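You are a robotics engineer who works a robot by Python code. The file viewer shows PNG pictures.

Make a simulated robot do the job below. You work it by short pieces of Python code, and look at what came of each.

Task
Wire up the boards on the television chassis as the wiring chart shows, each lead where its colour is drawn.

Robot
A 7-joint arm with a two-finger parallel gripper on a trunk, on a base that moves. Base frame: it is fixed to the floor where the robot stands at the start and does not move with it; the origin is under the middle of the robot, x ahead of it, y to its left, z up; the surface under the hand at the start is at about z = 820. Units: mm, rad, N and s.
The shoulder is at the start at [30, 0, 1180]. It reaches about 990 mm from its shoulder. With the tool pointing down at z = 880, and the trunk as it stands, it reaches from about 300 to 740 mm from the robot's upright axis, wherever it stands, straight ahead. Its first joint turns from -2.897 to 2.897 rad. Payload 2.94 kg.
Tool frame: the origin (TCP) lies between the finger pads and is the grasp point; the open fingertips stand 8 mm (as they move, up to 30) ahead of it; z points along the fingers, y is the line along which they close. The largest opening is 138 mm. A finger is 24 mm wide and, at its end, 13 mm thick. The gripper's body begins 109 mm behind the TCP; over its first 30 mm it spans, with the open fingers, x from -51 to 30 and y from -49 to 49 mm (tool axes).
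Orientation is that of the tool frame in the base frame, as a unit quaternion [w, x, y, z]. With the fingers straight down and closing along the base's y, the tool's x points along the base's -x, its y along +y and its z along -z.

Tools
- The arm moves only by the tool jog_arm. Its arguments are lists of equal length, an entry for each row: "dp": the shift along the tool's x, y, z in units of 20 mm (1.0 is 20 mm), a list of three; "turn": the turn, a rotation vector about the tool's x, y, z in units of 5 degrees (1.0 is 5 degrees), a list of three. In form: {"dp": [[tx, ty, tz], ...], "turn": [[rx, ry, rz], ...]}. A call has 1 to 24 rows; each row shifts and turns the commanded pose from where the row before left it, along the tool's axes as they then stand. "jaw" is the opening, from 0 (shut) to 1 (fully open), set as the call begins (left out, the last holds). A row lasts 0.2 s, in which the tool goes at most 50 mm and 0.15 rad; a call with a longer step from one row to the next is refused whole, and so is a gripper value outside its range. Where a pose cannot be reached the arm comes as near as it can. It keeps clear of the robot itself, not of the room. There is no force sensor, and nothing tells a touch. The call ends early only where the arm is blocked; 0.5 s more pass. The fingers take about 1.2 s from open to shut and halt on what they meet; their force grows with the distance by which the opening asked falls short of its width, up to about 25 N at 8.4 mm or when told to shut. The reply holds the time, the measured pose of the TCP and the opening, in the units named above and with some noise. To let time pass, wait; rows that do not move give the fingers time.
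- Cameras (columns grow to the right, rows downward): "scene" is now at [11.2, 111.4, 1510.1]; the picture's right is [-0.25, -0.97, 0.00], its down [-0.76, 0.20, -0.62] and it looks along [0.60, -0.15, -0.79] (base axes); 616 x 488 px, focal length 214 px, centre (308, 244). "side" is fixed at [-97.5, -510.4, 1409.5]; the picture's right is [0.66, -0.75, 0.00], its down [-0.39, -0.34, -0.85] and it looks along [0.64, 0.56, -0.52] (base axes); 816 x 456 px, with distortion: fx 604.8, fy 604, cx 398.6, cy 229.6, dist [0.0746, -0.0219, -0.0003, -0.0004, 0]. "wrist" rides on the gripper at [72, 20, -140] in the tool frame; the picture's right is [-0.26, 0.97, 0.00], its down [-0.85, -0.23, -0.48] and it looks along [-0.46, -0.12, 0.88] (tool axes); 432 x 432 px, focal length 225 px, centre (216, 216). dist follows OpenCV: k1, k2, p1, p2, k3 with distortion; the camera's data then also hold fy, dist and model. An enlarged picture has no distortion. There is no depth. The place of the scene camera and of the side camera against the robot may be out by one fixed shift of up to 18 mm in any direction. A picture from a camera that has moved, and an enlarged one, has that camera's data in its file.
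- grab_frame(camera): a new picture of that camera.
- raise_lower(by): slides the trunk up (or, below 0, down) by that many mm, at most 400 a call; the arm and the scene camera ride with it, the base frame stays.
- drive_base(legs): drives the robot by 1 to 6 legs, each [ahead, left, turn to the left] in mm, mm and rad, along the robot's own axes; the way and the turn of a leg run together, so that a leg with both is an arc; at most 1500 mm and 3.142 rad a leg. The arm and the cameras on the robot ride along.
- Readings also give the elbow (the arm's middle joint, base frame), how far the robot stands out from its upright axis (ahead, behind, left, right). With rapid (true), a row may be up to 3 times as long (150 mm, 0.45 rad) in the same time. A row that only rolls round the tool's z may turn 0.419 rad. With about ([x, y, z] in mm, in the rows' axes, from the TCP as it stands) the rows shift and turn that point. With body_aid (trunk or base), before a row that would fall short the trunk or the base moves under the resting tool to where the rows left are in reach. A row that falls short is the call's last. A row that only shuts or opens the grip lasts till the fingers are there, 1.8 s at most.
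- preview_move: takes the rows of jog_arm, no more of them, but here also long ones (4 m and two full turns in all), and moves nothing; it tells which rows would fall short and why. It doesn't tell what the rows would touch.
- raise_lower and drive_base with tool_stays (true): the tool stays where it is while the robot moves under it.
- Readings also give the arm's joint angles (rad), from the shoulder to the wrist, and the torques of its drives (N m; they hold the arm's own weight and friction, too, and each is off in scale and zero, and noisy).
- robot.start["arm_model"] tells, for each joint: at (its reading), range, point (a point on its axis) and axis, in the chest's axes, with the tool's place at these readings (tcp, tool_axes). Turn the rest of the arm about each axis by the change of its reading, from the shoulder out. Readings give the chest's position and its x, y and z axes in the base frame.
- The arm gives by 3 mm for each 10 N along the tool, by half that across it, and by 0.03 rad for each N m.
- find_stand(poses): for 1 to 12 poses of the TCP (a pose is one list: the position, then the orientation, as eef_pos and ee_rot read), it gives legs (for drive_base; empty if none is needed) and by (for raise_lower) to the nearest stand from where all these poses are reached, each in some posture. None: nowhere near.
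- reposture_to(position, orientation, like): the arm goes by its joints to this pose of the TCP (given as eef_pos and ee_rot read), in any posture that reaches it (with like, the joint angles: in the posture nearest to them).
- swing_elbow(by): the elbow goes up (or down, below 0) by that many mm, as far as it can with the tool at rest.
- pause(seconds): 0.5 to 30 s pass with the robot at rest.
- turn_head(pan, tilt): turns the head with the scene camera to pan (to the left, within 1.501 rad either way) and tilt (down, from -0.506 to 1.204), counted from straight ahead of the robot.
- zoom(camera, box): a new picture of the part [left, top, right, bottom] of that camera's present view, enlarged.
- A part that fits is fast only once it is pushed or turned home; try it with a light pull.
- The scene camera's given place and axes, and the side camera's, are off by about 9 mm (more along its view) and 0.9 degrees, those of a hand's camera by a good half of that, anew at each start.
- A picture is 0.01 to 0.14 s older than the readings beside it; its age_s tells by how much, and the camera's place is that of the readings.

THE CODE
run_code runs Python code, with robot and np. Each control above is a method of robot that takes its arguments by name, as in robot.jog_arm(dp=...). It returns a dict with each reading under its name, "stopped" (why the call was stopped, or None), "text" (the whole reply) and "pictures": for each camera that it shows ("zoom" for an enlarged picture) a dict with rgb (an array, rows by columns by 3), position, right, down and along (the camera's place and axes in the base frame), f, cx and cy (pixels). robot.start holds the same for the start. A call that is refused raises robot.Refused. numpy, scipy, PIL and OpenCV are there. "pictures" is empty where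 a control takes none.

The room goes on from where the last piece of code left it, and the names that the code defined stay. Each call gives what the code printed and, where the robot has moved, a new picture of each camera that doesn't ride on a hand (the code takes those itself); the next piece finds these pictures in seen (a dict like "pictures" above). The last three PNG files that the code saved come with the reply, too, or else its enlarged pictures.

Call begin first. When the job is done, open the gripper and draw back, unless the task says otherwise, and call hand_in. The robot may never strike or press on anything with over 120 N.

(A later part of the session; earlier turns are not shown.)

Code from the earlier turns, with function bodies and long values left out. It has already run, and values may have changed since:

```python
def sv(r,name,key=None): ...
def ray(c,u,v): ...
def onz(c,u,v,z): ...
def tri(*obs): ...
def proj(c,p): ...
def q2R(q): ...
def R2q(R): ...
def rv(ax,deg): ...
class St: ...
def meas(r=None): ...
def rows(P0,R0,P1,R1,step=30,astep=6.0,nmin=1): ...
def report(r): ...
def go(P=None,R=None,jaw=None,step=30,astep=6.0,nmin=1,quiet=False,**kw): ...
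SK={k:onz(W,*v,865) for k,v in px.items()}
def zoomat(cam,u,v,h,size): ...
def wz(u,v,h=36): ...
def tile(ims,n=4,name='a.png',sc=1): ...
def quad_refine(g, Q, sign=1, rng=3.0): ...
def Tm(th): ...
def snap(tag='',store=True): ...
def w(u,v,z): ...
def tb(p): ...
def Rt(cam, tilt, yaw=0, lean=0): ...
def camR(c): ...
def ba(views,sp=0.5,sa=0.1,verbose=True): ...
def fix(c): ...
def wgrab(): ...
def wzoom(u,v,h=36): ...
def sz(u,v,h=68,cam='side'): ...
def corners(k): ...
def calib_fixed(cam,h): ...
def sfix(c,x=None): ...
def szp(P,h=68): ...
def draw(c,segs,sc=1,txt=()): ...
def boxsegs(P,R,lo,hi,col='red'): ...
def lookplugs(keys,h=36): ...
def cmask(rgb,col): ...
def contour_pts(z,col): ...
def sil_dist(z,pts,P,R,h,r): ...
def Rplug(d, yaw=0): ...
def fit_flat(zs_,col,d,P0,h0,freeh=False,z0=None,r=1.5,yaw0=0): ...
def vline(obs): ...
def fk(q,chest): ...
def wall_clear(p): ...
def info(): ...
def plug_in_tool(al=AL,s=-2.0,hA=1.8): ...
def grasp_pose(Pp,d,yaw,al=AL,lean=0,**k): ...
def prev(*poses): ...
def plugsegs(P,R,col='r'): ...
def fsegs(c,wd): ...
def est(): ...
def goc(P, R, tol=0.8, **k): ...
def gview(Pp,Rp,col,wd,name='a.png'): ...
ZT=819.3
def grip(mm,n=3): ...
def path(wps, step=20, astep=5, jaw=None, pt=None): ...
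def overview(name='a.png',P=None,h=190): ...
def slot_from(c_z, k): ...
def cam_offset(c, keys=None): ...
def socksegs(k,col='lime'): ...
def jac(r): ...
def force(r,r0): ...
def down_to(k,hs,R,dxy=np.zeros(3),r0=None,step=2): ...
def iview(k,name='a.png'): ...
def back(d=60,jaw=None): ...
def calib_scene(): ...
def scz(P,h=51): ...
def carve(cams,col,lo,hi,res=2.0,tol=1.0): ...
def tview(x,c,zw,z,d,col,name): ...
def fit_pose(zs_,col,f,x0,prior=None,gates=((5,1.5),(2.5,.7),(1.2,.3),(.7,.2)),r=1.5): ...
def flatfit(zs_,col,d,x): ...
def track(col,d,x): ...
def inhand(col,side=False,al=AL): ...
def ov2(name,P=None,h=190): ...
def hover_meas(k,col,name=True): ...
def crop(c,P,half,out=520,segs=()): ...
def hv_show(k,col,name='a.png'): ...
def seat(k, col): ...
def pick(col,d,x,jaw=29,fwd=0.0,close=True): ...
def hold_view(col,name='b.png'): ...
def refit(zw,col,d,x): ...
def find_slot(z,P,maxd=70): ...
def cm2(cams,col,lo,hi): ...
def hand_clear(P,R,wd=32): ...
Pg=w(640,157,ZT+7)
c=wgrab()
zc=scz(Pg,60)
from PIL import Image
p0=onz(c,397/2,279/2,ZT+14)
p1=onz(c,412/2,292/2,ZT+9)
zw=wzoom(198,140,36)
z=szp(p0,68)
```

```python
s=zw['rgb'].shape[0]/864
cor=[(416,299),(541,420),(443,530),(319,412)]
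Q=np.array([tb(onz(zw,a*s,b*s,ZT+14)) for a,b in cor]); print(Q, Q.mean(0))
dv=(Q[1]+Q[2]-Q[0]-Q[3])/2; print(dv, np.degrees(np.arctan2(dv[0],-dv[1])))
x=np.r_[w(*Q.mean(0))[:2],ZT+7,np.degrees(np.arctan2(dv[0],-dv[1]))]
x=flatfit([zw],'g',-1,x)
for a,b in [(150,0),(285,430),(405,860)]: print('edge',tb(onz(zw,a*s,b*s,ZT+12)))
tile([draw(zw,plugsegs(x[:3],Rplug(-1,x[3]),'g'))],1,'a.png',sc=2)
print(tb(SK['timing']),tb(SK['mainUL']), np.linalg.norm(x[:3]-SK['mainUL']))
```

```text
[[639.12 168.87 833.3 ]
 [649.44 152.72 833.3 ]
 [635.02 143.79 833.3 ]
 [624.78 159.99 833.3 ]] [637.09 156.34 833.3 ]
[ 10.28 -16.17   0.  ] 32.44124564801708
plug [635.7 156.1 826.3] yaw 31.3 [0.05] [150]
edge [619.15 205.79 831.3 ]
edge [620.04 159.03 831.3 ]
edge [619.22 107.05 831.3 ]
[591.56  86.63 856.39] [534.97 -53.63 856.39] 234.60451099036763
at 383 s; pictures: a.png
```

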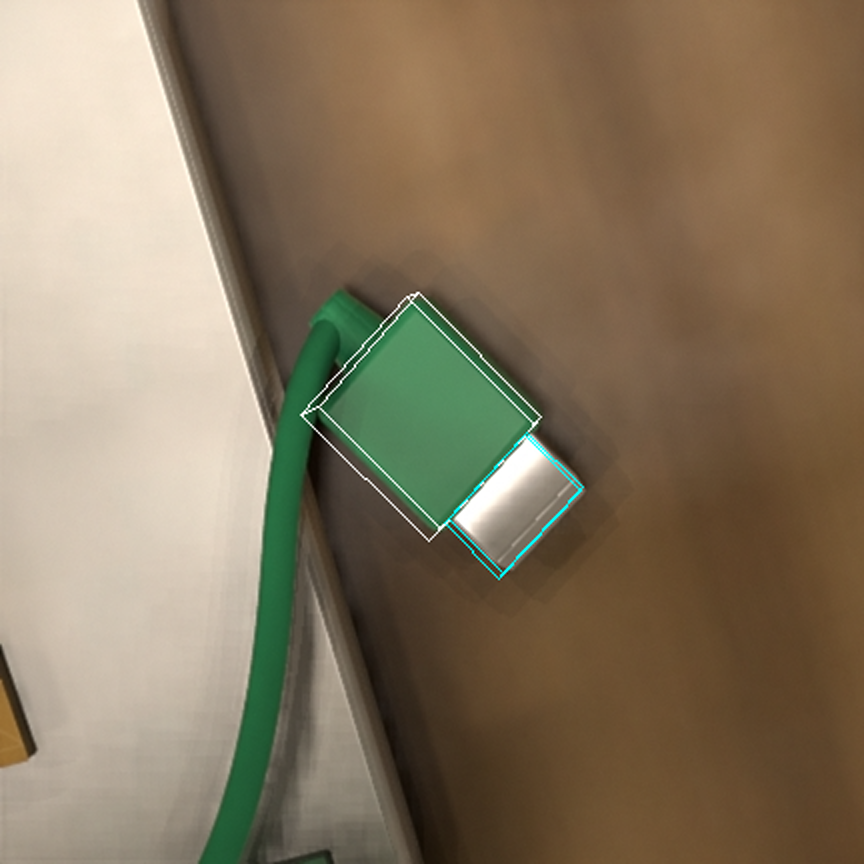

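```python
xg=np.r_[w(637,156.3,ZT+7),31.5]
R=Rt(1,0,0)
print(hand_clear(w(670,140,ZT+31),R))
c=goc(w(651,127,ZT+100),R,step=20,astep=3)
c=goc(w(651,127,ZT+55),R,step=12)
def look3(P,name='a.png',h=36,segs=()):
    c=wgrab(); zw=wzoom(*proj(c,P),h); z=szp(P)
    tile([c['rgb'],draw(zw,segs) if len(segs) else zw['rgb'],z['rgb'][10:442,192:624]],3,name,sc=1.3); return c,zw,z
def fingersegs(P,R,wd):
    return boxsegs(P,R,[-12,wd/2,20],[12,wd/2+13,28.5],'red')+boxsegs(P,R,[-12,-wd/2-13,20],[12,-wd/2,28.5],'red')
c,zw,z=look3(w(637,140,ZT+7),h=60,segs=fingersegs(w(651,127,ZT+31),R,28)+plugsegs(xg[:3],Rplug(-1,xg[3]),'g'))
info()
```

```text
{'body': [55.0, 165.0], 'cam': [61.0, 101.0], 'tips': [77.0, 185.0], 'knuck': [68.0, 181.0]}
at [650.3  127.82 919.2 ] err [-0.7   0.82 -0.1 ] off [-0.29  0.09  3.68] aerr [-0.15  0.27  0.03] w 28.1 stop None
at [651.18 126.99 873.72] err [ 0.18 -0.01 -0.58] off [-0.2   0.08  3.39] aerr [-0.13  0.19  0.05] w 28.1 stop None
q [-0.073, 0.963, -0.18, 1.133, 0.166, 1.063, 1.672] wrist [ 653.25  127.32 1144.67] clear(back,left) wrist [124.28 210.19] elbow [445.94 232.2 ] chest z 1108.7
at 386 s; pictures: scene, side, a.png
```

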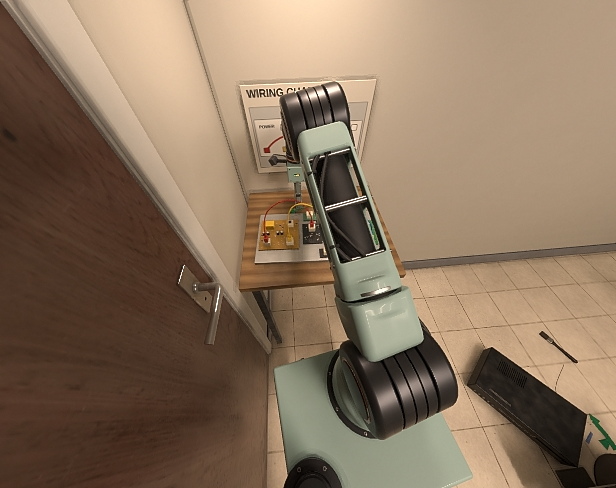

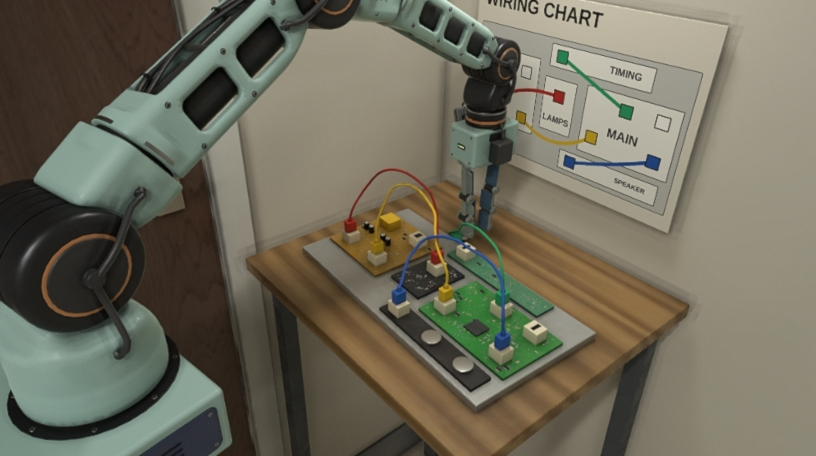

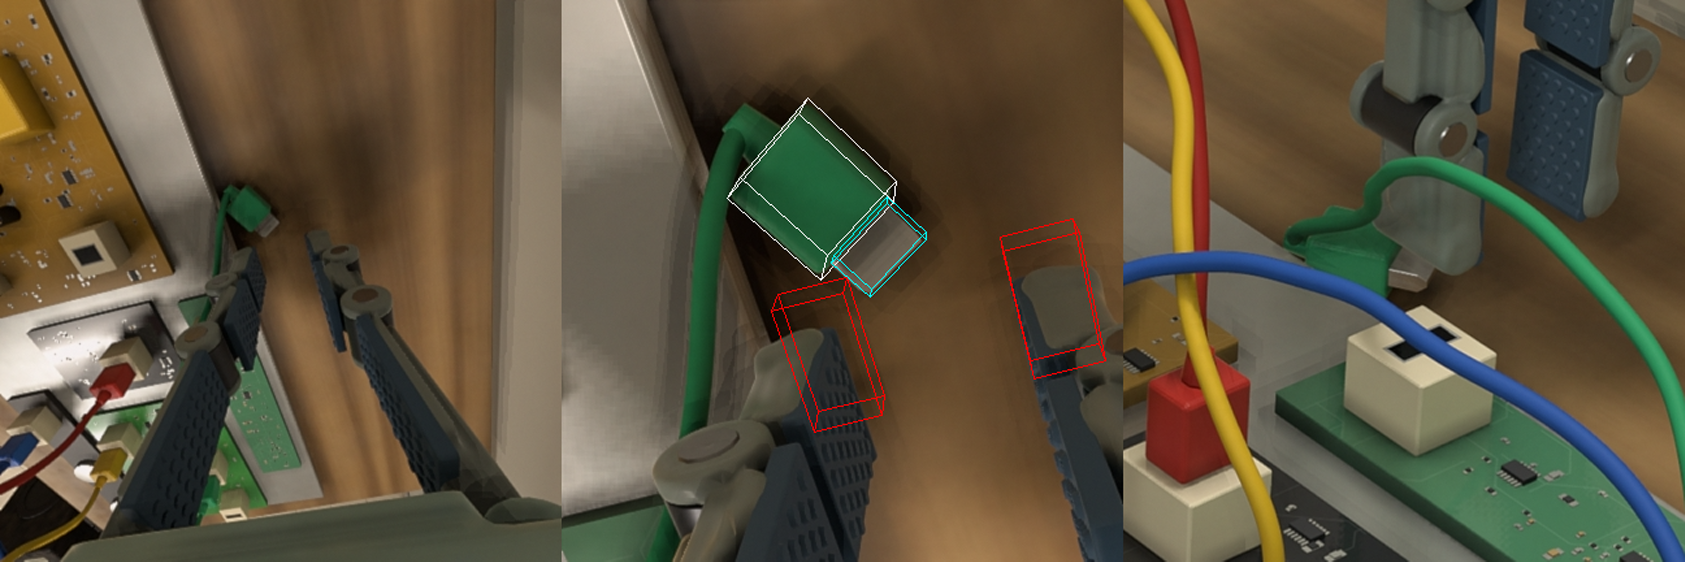

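```python
c=goc(w(651,126.5,ZT+38),R,step=6)
c=goc(w(651,126.5,ZT+31.5),R,step=3)
c=goc(w(660,133,ZT+31.5),R,step=2.5)
c,zw,z=look3(w(640,150,ZT+7),h=50)
```

```text
at [651.03 126.05 857.99] err [ 0.03 -0.45  0.69] off [-0.19 -0.14  3.73] aerr [-0.16  0.15  0.02] w 28.1 stop None
at [651.21 126.02 850.73] err [ 0.21 -0.48 -0.07] off [-0.08 -0.38  3.69] aerr [-0.13  0.22  0.09] w 28.1 stop None
at [660.59 132.59 850.61] err [ 0.59 -0.41 -0.19] off [ 0.21 -0.59  3.6 ] aerr [-0.19  0.19  0.07] w 28.1 stop None
at 389 s; pictures: scene, side, a.png
```

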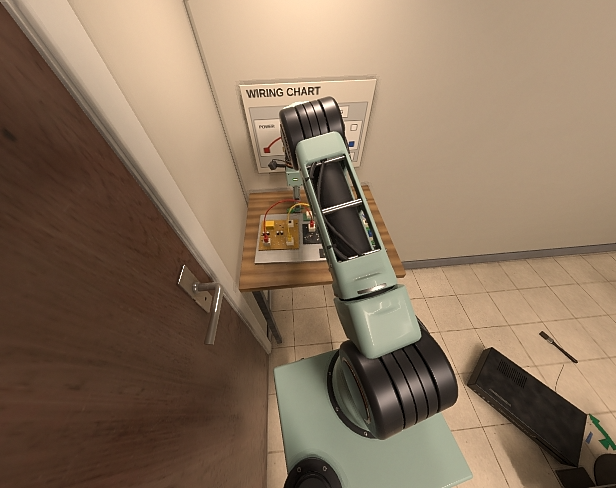

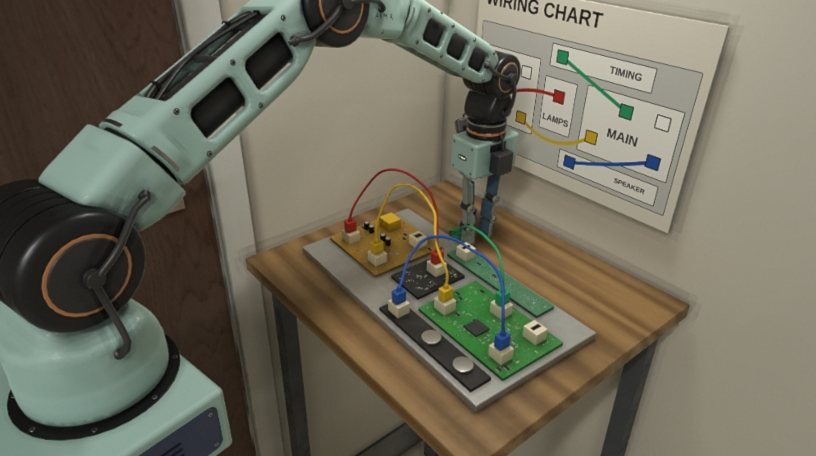

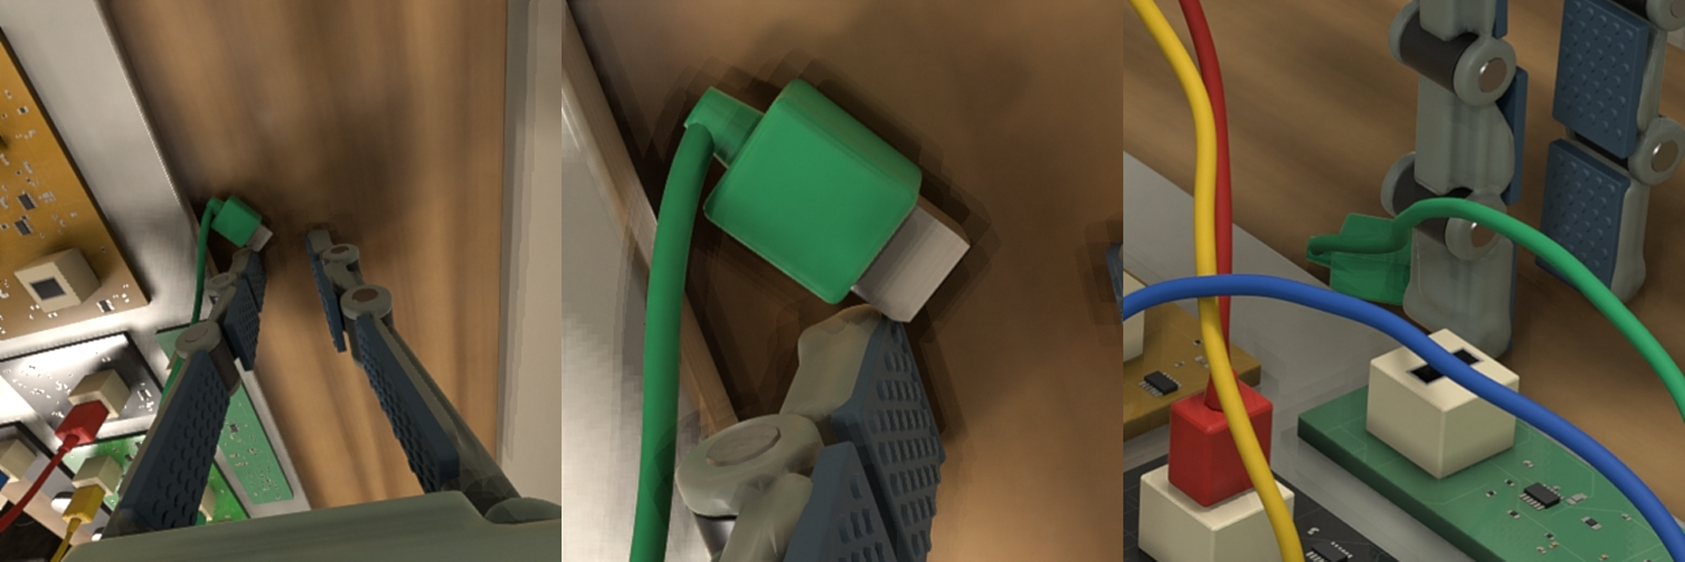

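```python
x=flatfit([zw],'g',-1,np.r_[w(641,160,ZT+7),42])
c=goc(w(671,148,ZT+31.5),R,step=2.5)
c,zw,z=look3(w(648,160,ZT+7),h=50)
```

```text
plug [640.53 161.74 826.3 ] yaw 37.1 [0.09] [309]
at [670.32 147.24 849.35] err [-0.68 -0.76 -1.45] off [-0.13 -0.97  2.88] aerr [-0.17  0.19  0.03] w 28.1 stop None
at 391 s; pictures: scene, side, a.png
```

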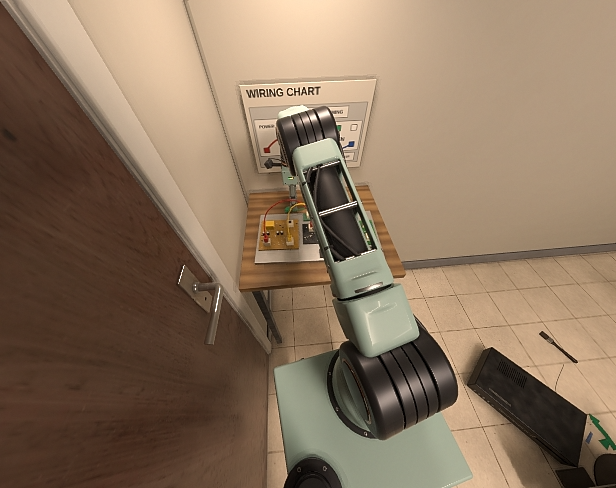

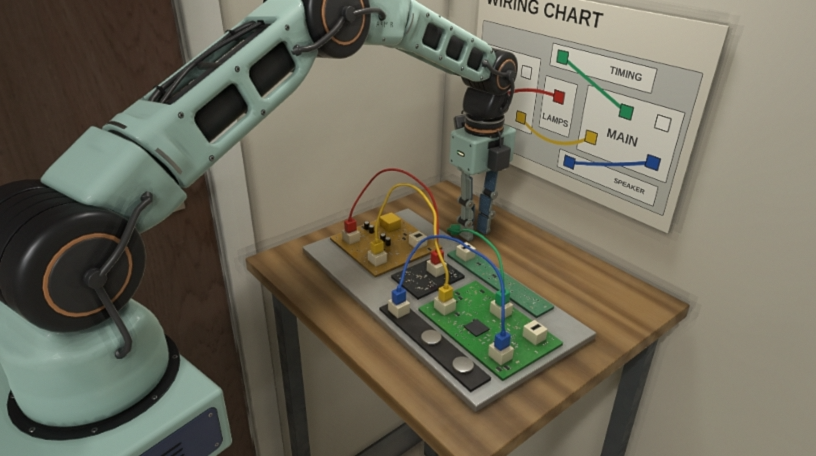

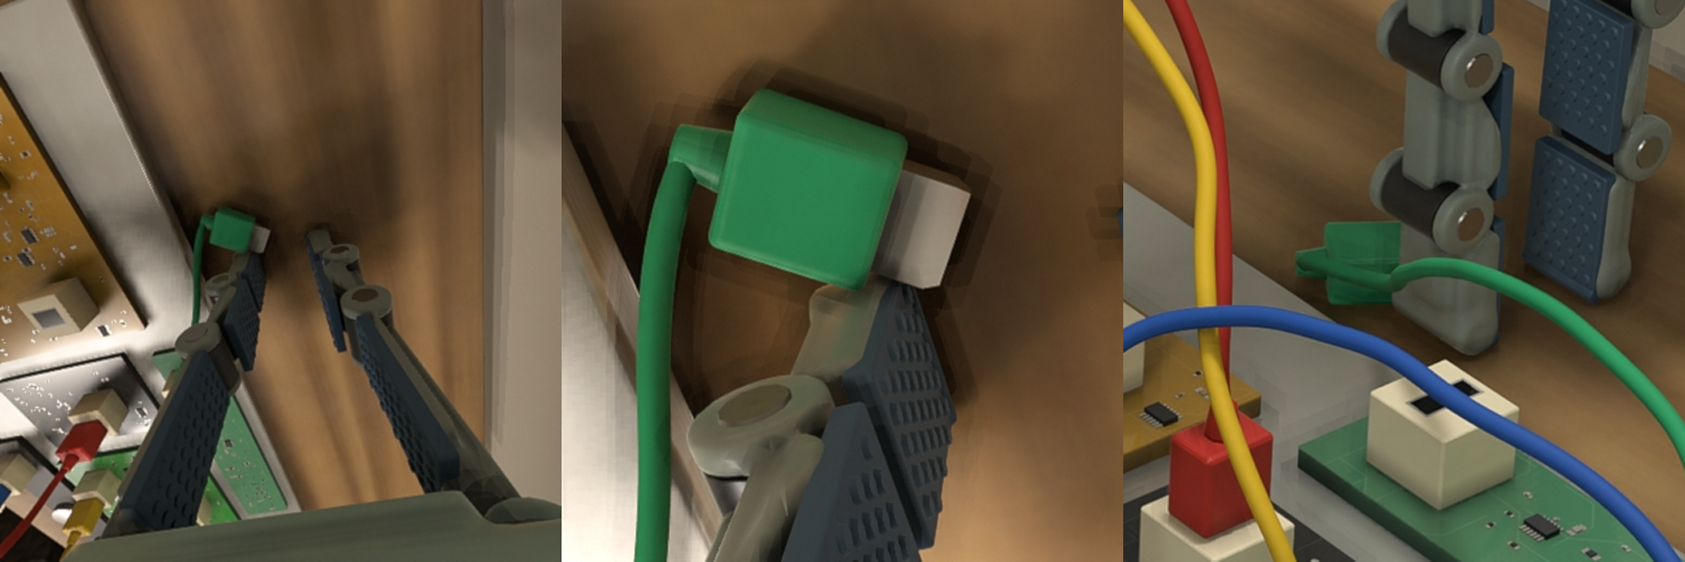

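```python
c=goc(w(669,143,ZT+34),R,step=3)
c=goc(w(669,143,ZT+62),R,step=10)
c,zw,z=look3(w(648,170,ZT+7),h=40)
x=refit(zw,'g',-1,np.r_[w(646,173,ZT+7),57])
tview(x,c,zw,z,-1,'g','a.png')
```

```text
at [668.48 144.11 853.87] err [-0.52  1.11  0.57] off [-0.39 -0.42  3.16] aerr [-0.17  0.04  0.11] w 28.1 stop None
at [668.87 142.59 881.48] err [-0.13 -0.41  0.18] off [-0.45 -0.62  3.25] aerr [-0.21  0.2   0.14] w 28.1 stop None
plug [647.02 173.69 826.3 ] yaw 56.1 [0.08] [301]
at 393 s; pictures: scene, side, a.png
```

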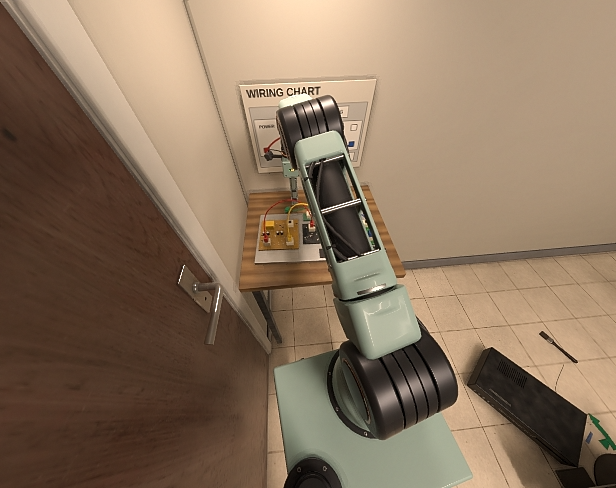

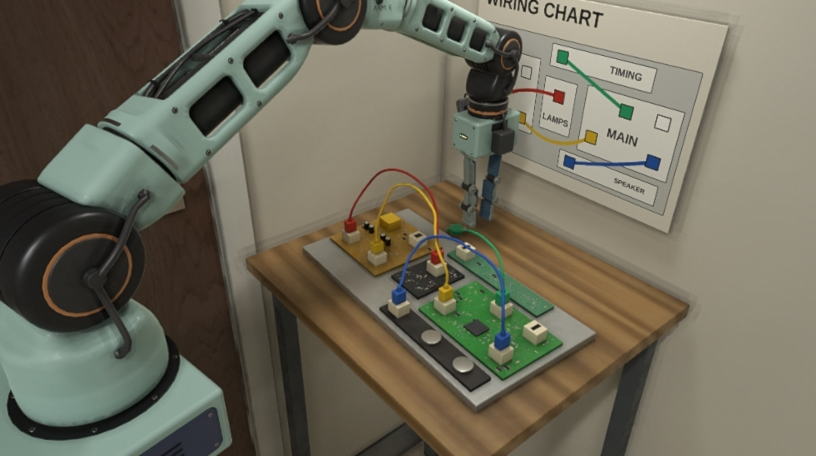

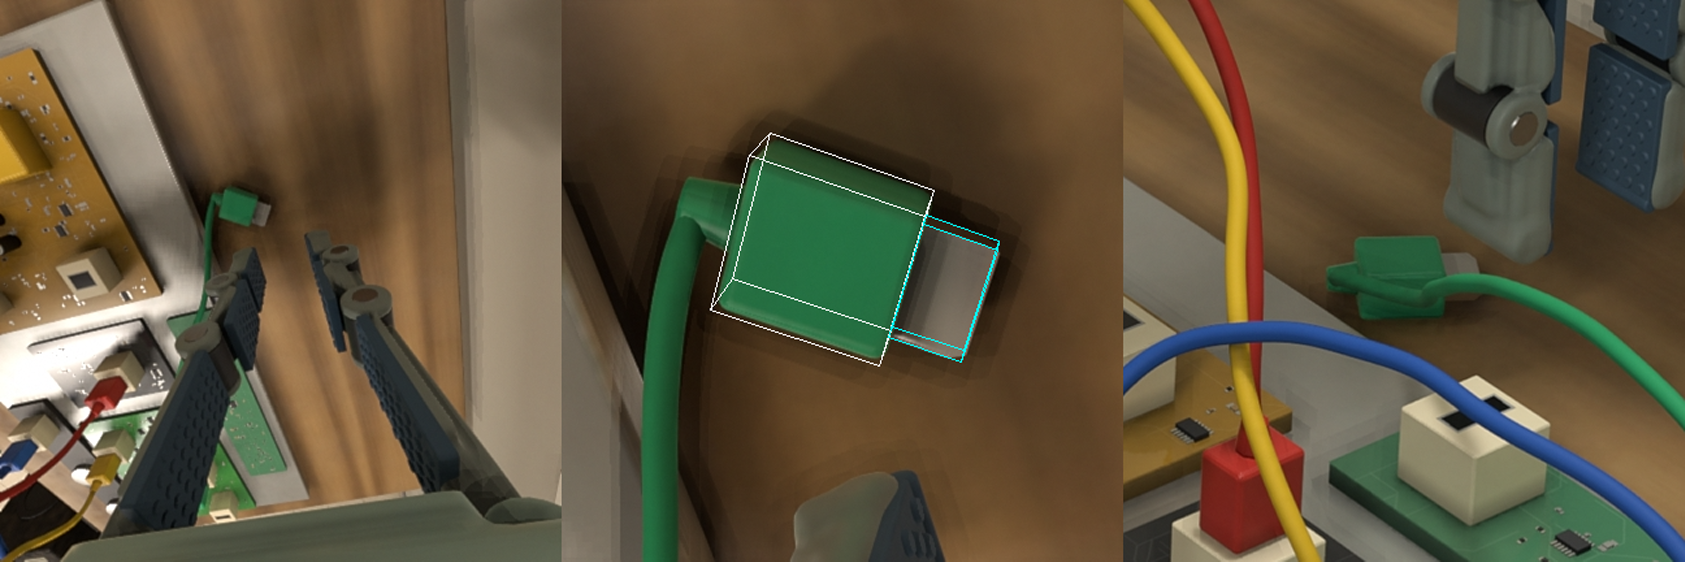

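```python
Rg=Rt(1,0,x[3]); tdir=Rplug(-1,x[3])[:,2]
Pg=np.r_[(x[:3]+8*tdir)[:2],ZT+31]
R2=Rt(1,0,180); P2=w(680,173,ZT+31)
print(hand_clear(Pg,Rg),hand_clear(w(675,173,ZT+31),Rt(1,0,120)),hand_clear(P2,R2))
prev((Pg+[0,0,30],Rg),(Pg,Rg),(w(675,173,ZT+36),Rt(1,0,120)),(P2,R2))
for yw in (-10,0):
    Pq,Rq=grasp_pose(w(680,165,ZT+7),1,yw); print(tb(Pq),hand_clear(Pq,Rq))
    prev((Pq+[0,0,150],Rq),(Pq,Rq))
```

```text
{'body': [67.0, 110.0], 'cam': [145.0, 78.0], 'tips': [94.0, 138.0], 'knuck': [87.0, 129.0]} {'body': [50.0, 107.0], 'cam': [154.0, 157.0], 'tips': [76.0, 134.0], 'knuck': [69.0, 125.0]} {'body': [43.0, 132.0], 'cam': [98.0, 224.0], 'tips': [65.0, 152.0], 'knuck': [56.0, 149.0]}
7 every row is in reach
[676.29 143.96 845.56] {'body': [70.0, 261.0], 'cam': [75.0, 253.0], 'tips': [65.0, 158.0], 'knuck': [63.0, 183.0]}
3 every row is in reach
[680.   143.64 845.56] {'body': [51.0, 272.0], 'cam': [60.0, 255.0], 'tips': [66.0, 163.0], 'knuck': [58.0, 190.0]}
3 every row is in reach
at 393 s; pictures: scene, side
```

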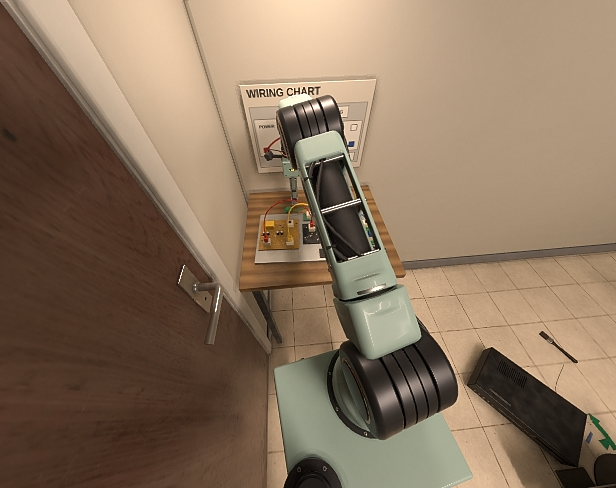

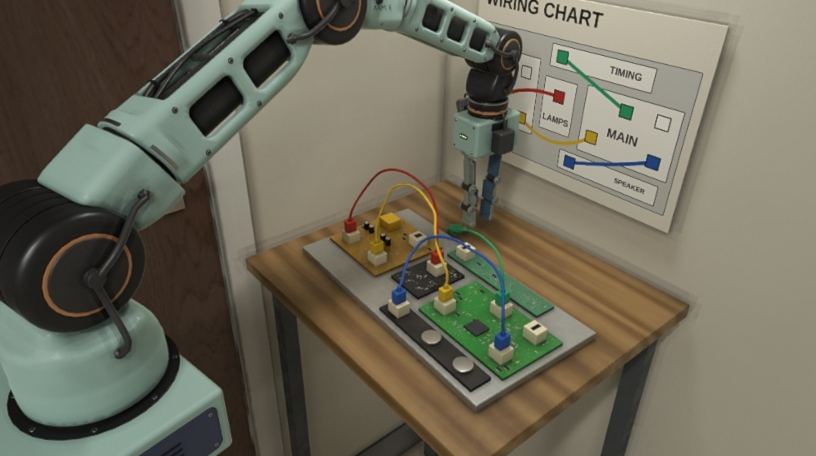

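```python
c=goc(Pg+[0,0,32],Rg,step=10,astep=6)
c=goc(Pg+[0,0,20],Rg,step=6)
c=wgrab(); zw=wzoom(*proj(c,x[:3]),50); x1=flatfit([zw],'g',-1,x)
c,zw,z=look3(x[:3],h=60,segs=fingersegs(Pg,Rg,28)+plugsegs(x[:3],Rplug(-1,x[3]),'g'))
```

```text
at [654.1  167.49 881.84] err [ 0.44 -1.73 -0.46] off [-0.23 -1.49  3.02] aerr [0.1  0.15 0.1 ] w 28.1 stop None
at [653.13 170.06 871.7 ] err [-0.53  0.84  1.4 ] off [-0.49 -1.07  3.72] aerr [ 0.07  0.17 -0.04] w 28.1 stop None
plug [646.82 173.1  826.3 ] yaw 55.4 [0.16] [215]
at 396 s; pictures: scene, side, a.png
```

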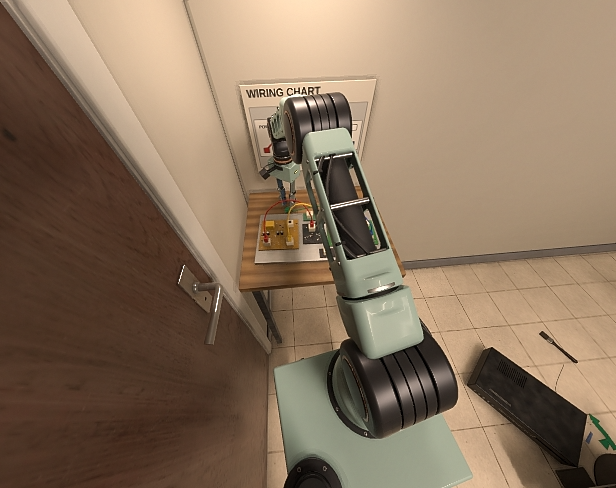

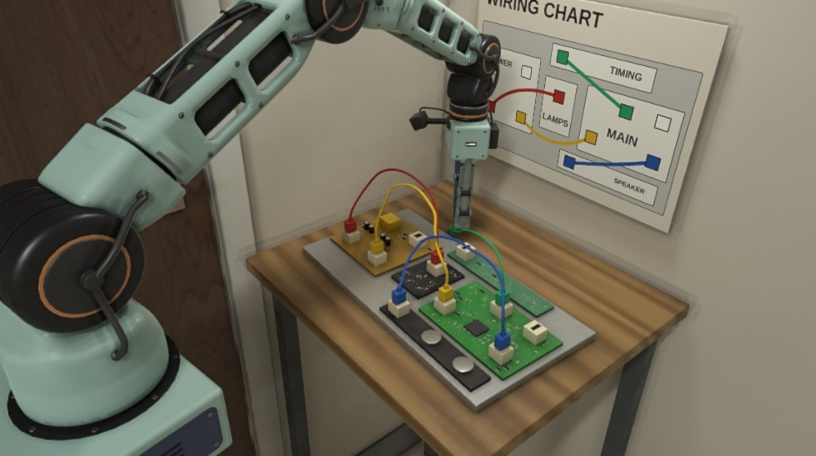

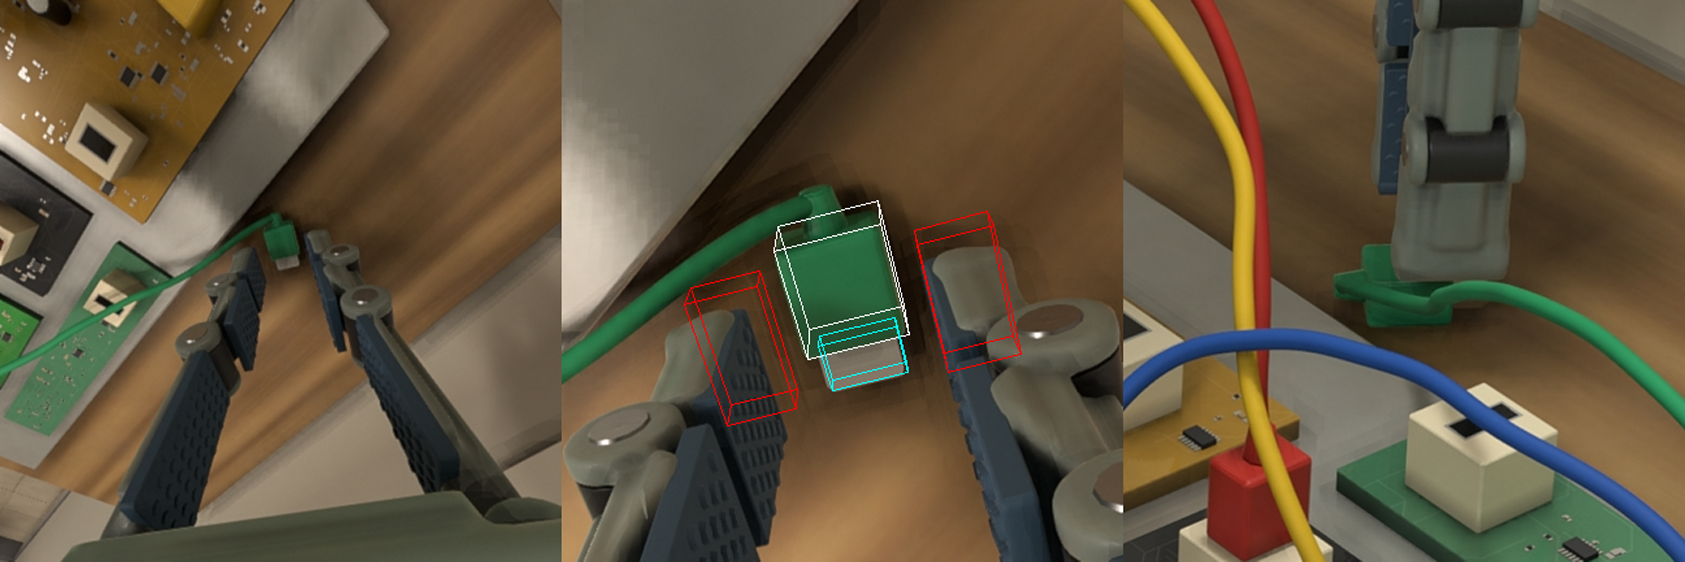

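```python
c=goc(Pg+[0,0,7],Rg,step=5)
c=goc(Pg+[0,0,0.8],Rg,step=3)
grip(17.5,4); grip(0,4)
c=goc(Pg+[0,0,12],Rg,step=4)
c,zw,z=look3(x[:3]+[0,0,11],h=60)
```

```text
at [654.01 169.5  856.21] err [ 0.35  0.27 -1.09] off [-0.31 -0.94  3.18] aerr [ 0.24  0.06 -0.09] w 28.1 stop None
at [653.48 169.47 851.27] err [-0.18  0.24  0.17] off [-0.4  -0.82  3.27] aerr [ 0.05  0.15 -0.13] w 28.1 stop None
width 17.7 None
width 17.7 None
at [653.73 169.89 862.9 ] err [0.07 0.67 0.6 ] off [-0.37 -0.48  3.57] aerr [0.11 0.12 0.04] w 17.7 stop None
at 401 s; pictures: scene, side, a.png
```

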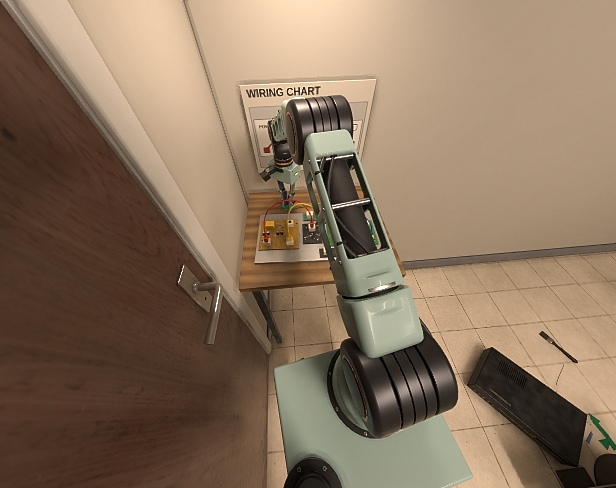

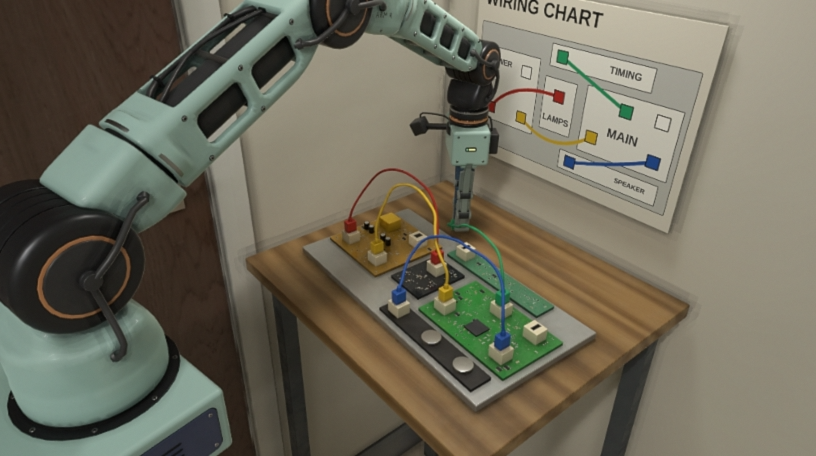

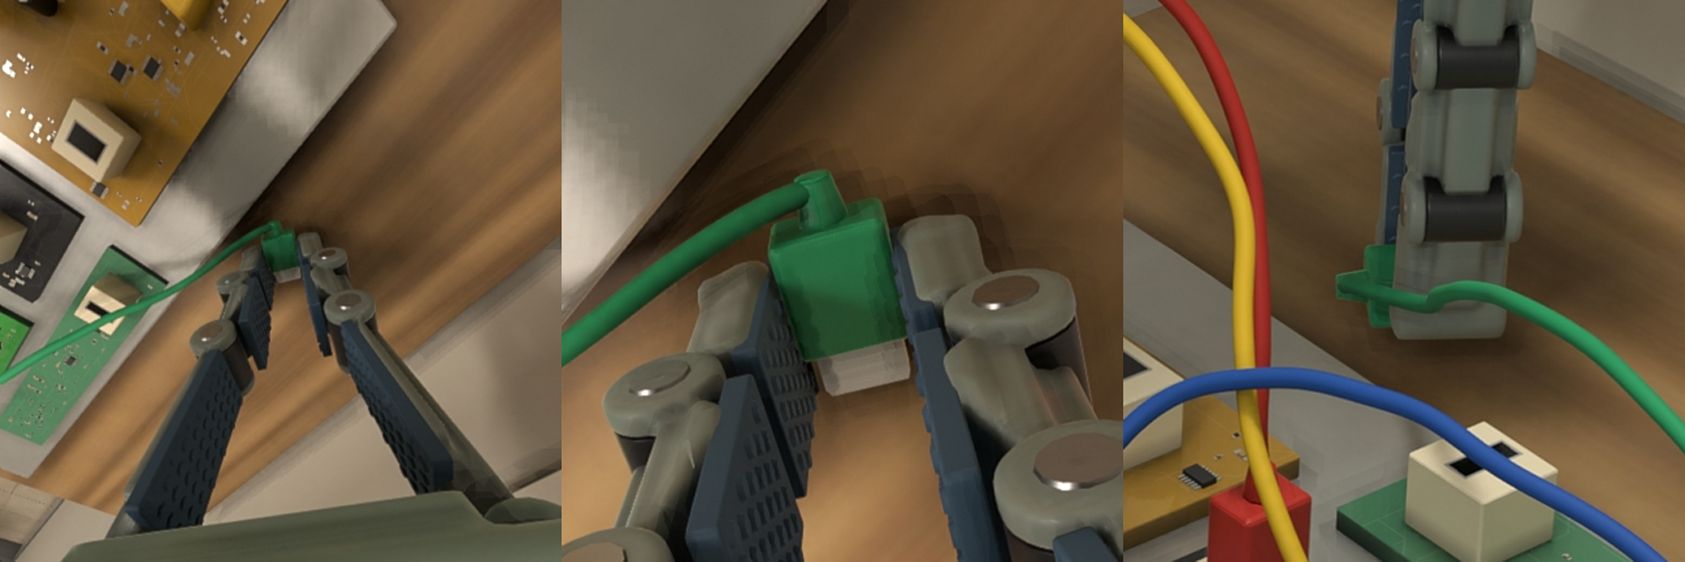

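```python
pt=np.array([8.,0,24.8])   # plug centre in tool
print(tb(Pg+[0,0,.8]+Rg@pt), tb(x[:3]))
c=path([(w(662,172,ZT+18),Rt(1,0,85)),(w(674,174,ZT+18),Rt(1,0,135)),(w(680,178,ZT+16),Rt(1,0,180))],step=8,astep=6,pt=pt)
c,zw,z=look3(w(680,178,ZT+16),h=60); info()
```

```text
[647.02 173.69 826.3 ] [647.02 173.69 826.3 ]
pt [679.59 178.81 835.54] dev [-0.45  0.92  0.21] aerr [-0.25 -0.03  0.18] w 18.9 tq [0.43, -23.43, 2.74, -8.03, 0.0, 0.12, -0.01]
q [0.099, 1.15, 0.396, 0.843, -0.391, 1.208, -1.145] wrist [ 680.61  187.82 1131.97] clear(back,left) wrist [ 93.54 151.06] elbow [413.73 264.35] chest z 1109.2
at 406 s; pictures: scene, side, a.png
```

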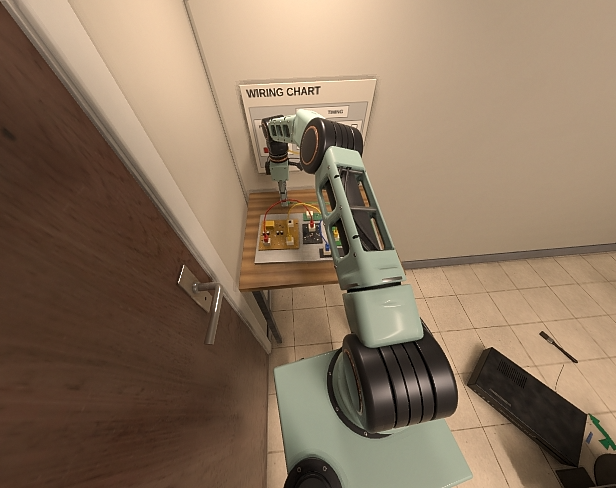

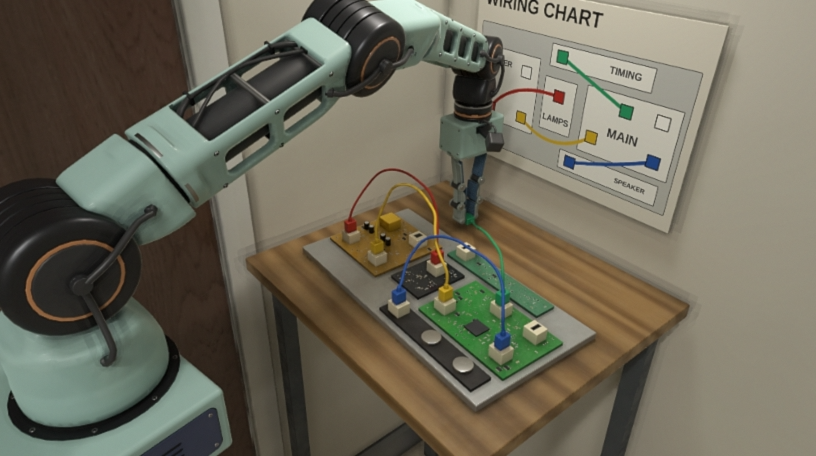

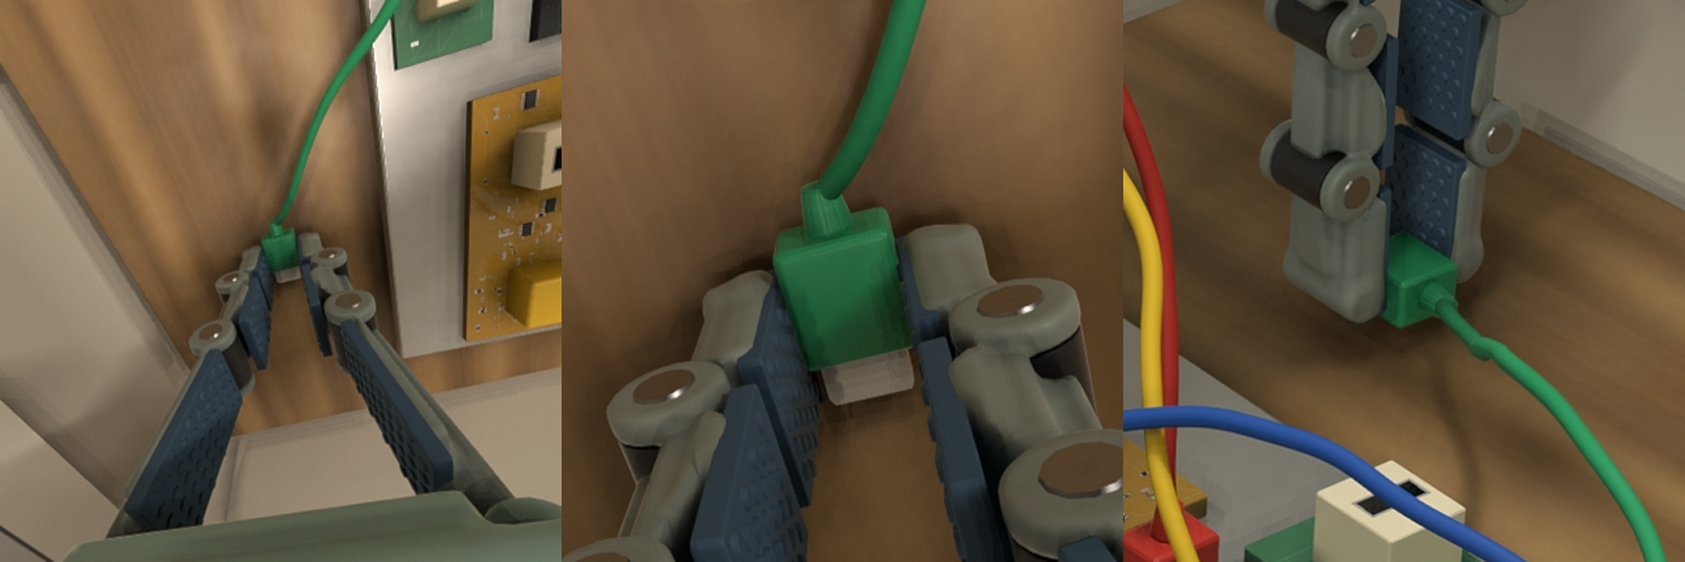

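```python
c=path([(w(680,178,ZT+7),Rt(1,0,180))],step=2.5,pt=pt)
grip(22,3); grip(28,4)
c=wgrab(); x=np.r_[w(680,178,ZT+7),0.]; zw=wzoom(*proj(c,x[:3]),40); x=flatfit([zw],'g',1,x)
c=path([(w(680,178,ZT+50),Rt(1,0,180))],step=8,pt=pt)
x,c,zw,z=track('g',1,x); tview(x,c,zw,z,1,'g','a.png')
```

```text
pt [680.45 177.64 826.57] dev [ 0.4  -0.26  0.24] aerr [-0.23 -0.14 -0.07] w 18.9 tq [-0.02, -23.87, 2.52, -7.71, 0.03, 0.06, -0.01]
width 22.0 None
width 27.9 None
plug [681.05 178.41 826.3 ] yaw 0.1 [0.06] [283]
pt [679.49 178.34 870.03] dev [-0.52  0.42  0.71] aerr [-0.17 -0.05 -0.04] w 27.9 tq [-0.38, -23.7, 2.53, -8.18, 0.06, 0.17, -0.05]
plug [679.13 179.43 826.3 ] yaw -0.1 [0.08] [285]
at 411 s; pictures: scene, side, a.png
```

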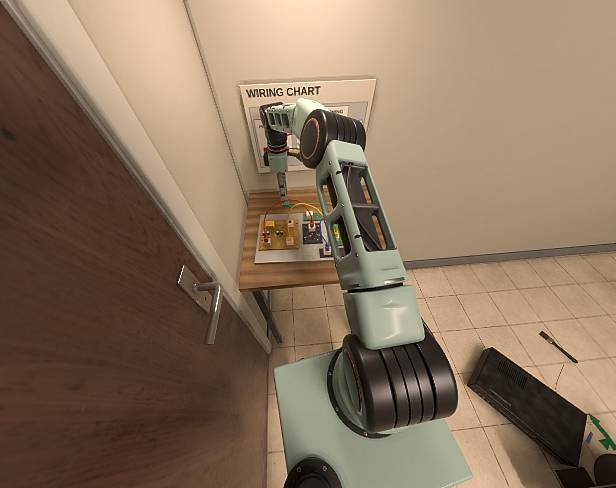

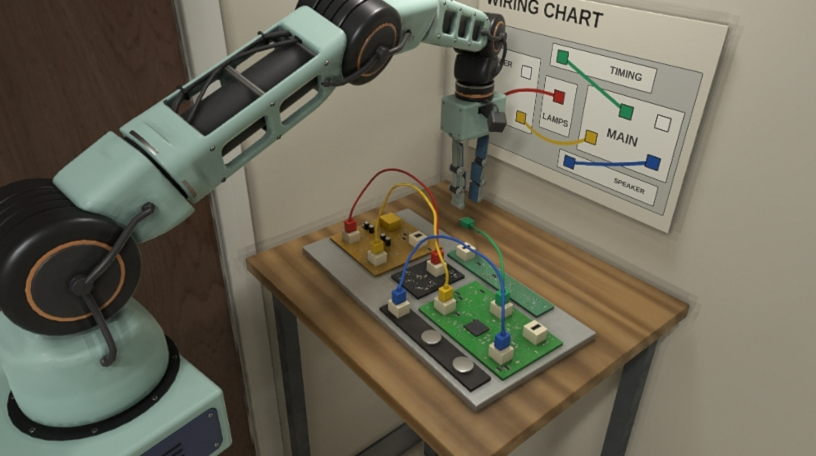

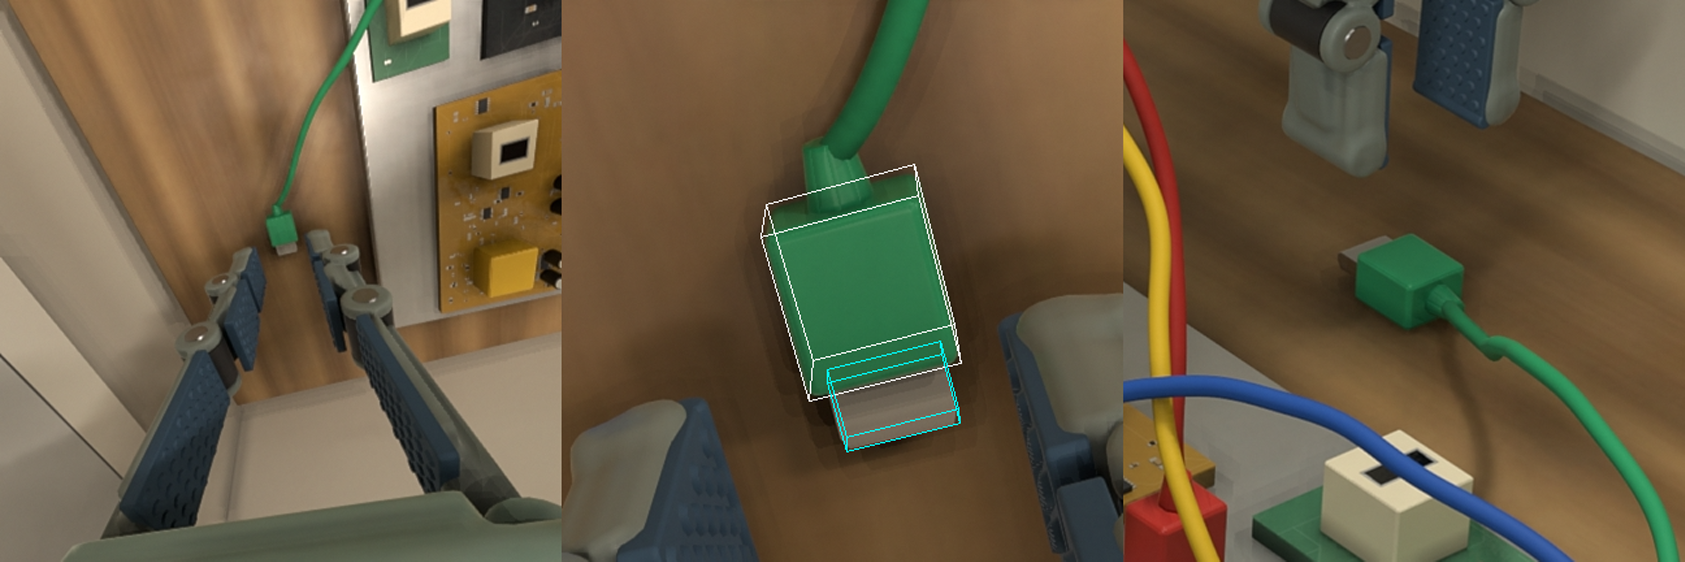

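```python
c=path([(w(670,170,ZT+150),Rt(1,0,180))],step=20,pt=pt)
c=path([(w(665,165,ZT+150),Rt(1,0,90)),(w(665,165,ZT+150),Rt(1,0,0))],step=20,astep=8,pt=pt)
info()
c=path([(w(675,179,ZT+170),Rt(1,60,0))],step=20,astep=5)
info()
x1,c,zw,z=track('g',1,x); tview(x1,c,zw,z,1,'g','a.png')
```

```text
pt [670.07 170.29 969.26] dev [ 0.02  0.4  -0.07] aerr [-0.24 -0.1   0.02] w 27.9 tq [0.58, -23.29, 2.27, -8.3, 0.08, 0.15, -0.04]
pt [665.41 166.71 969.97] dev [0.5  1.61 0.64] aerr [0.23 0.17 0.16] w 27.9 tq [-0.28, -22.9, -0.5, -8.52, -0.01, 0.04, -0.05]
q [-0.056, 0.911, -0.087, 0.862, 0.075, 1.374, 1.768] wrist [ 667.04  158.04 1266.39] clear(back,left) wrist [108.78 180.17] elbow [455.02 235.96] chest z 1108.8
pt [675.03 179.72 989.92] dev [0.08 0.8  0.7 ] aerr [-0.24 -0.14  0.28] w 27.9 tq [-0.33, -22.62, 3.64, -7.89, 1.43, 0.59, 0.04]
q [0.515, 1.038, 0.363, 1.019, 0.75, 1.328, 1.204] wrist [ 676.51  -77.12 1146.5 ] clear(back,left) wrist [112.47 415.79] elbow [444.02 400.63] chest z 1108.8
plug [681.07 179.45 826.3 ] yaw -0.3 [0.07] [174]
at 420 s; pictures: scene, side, a.png
```

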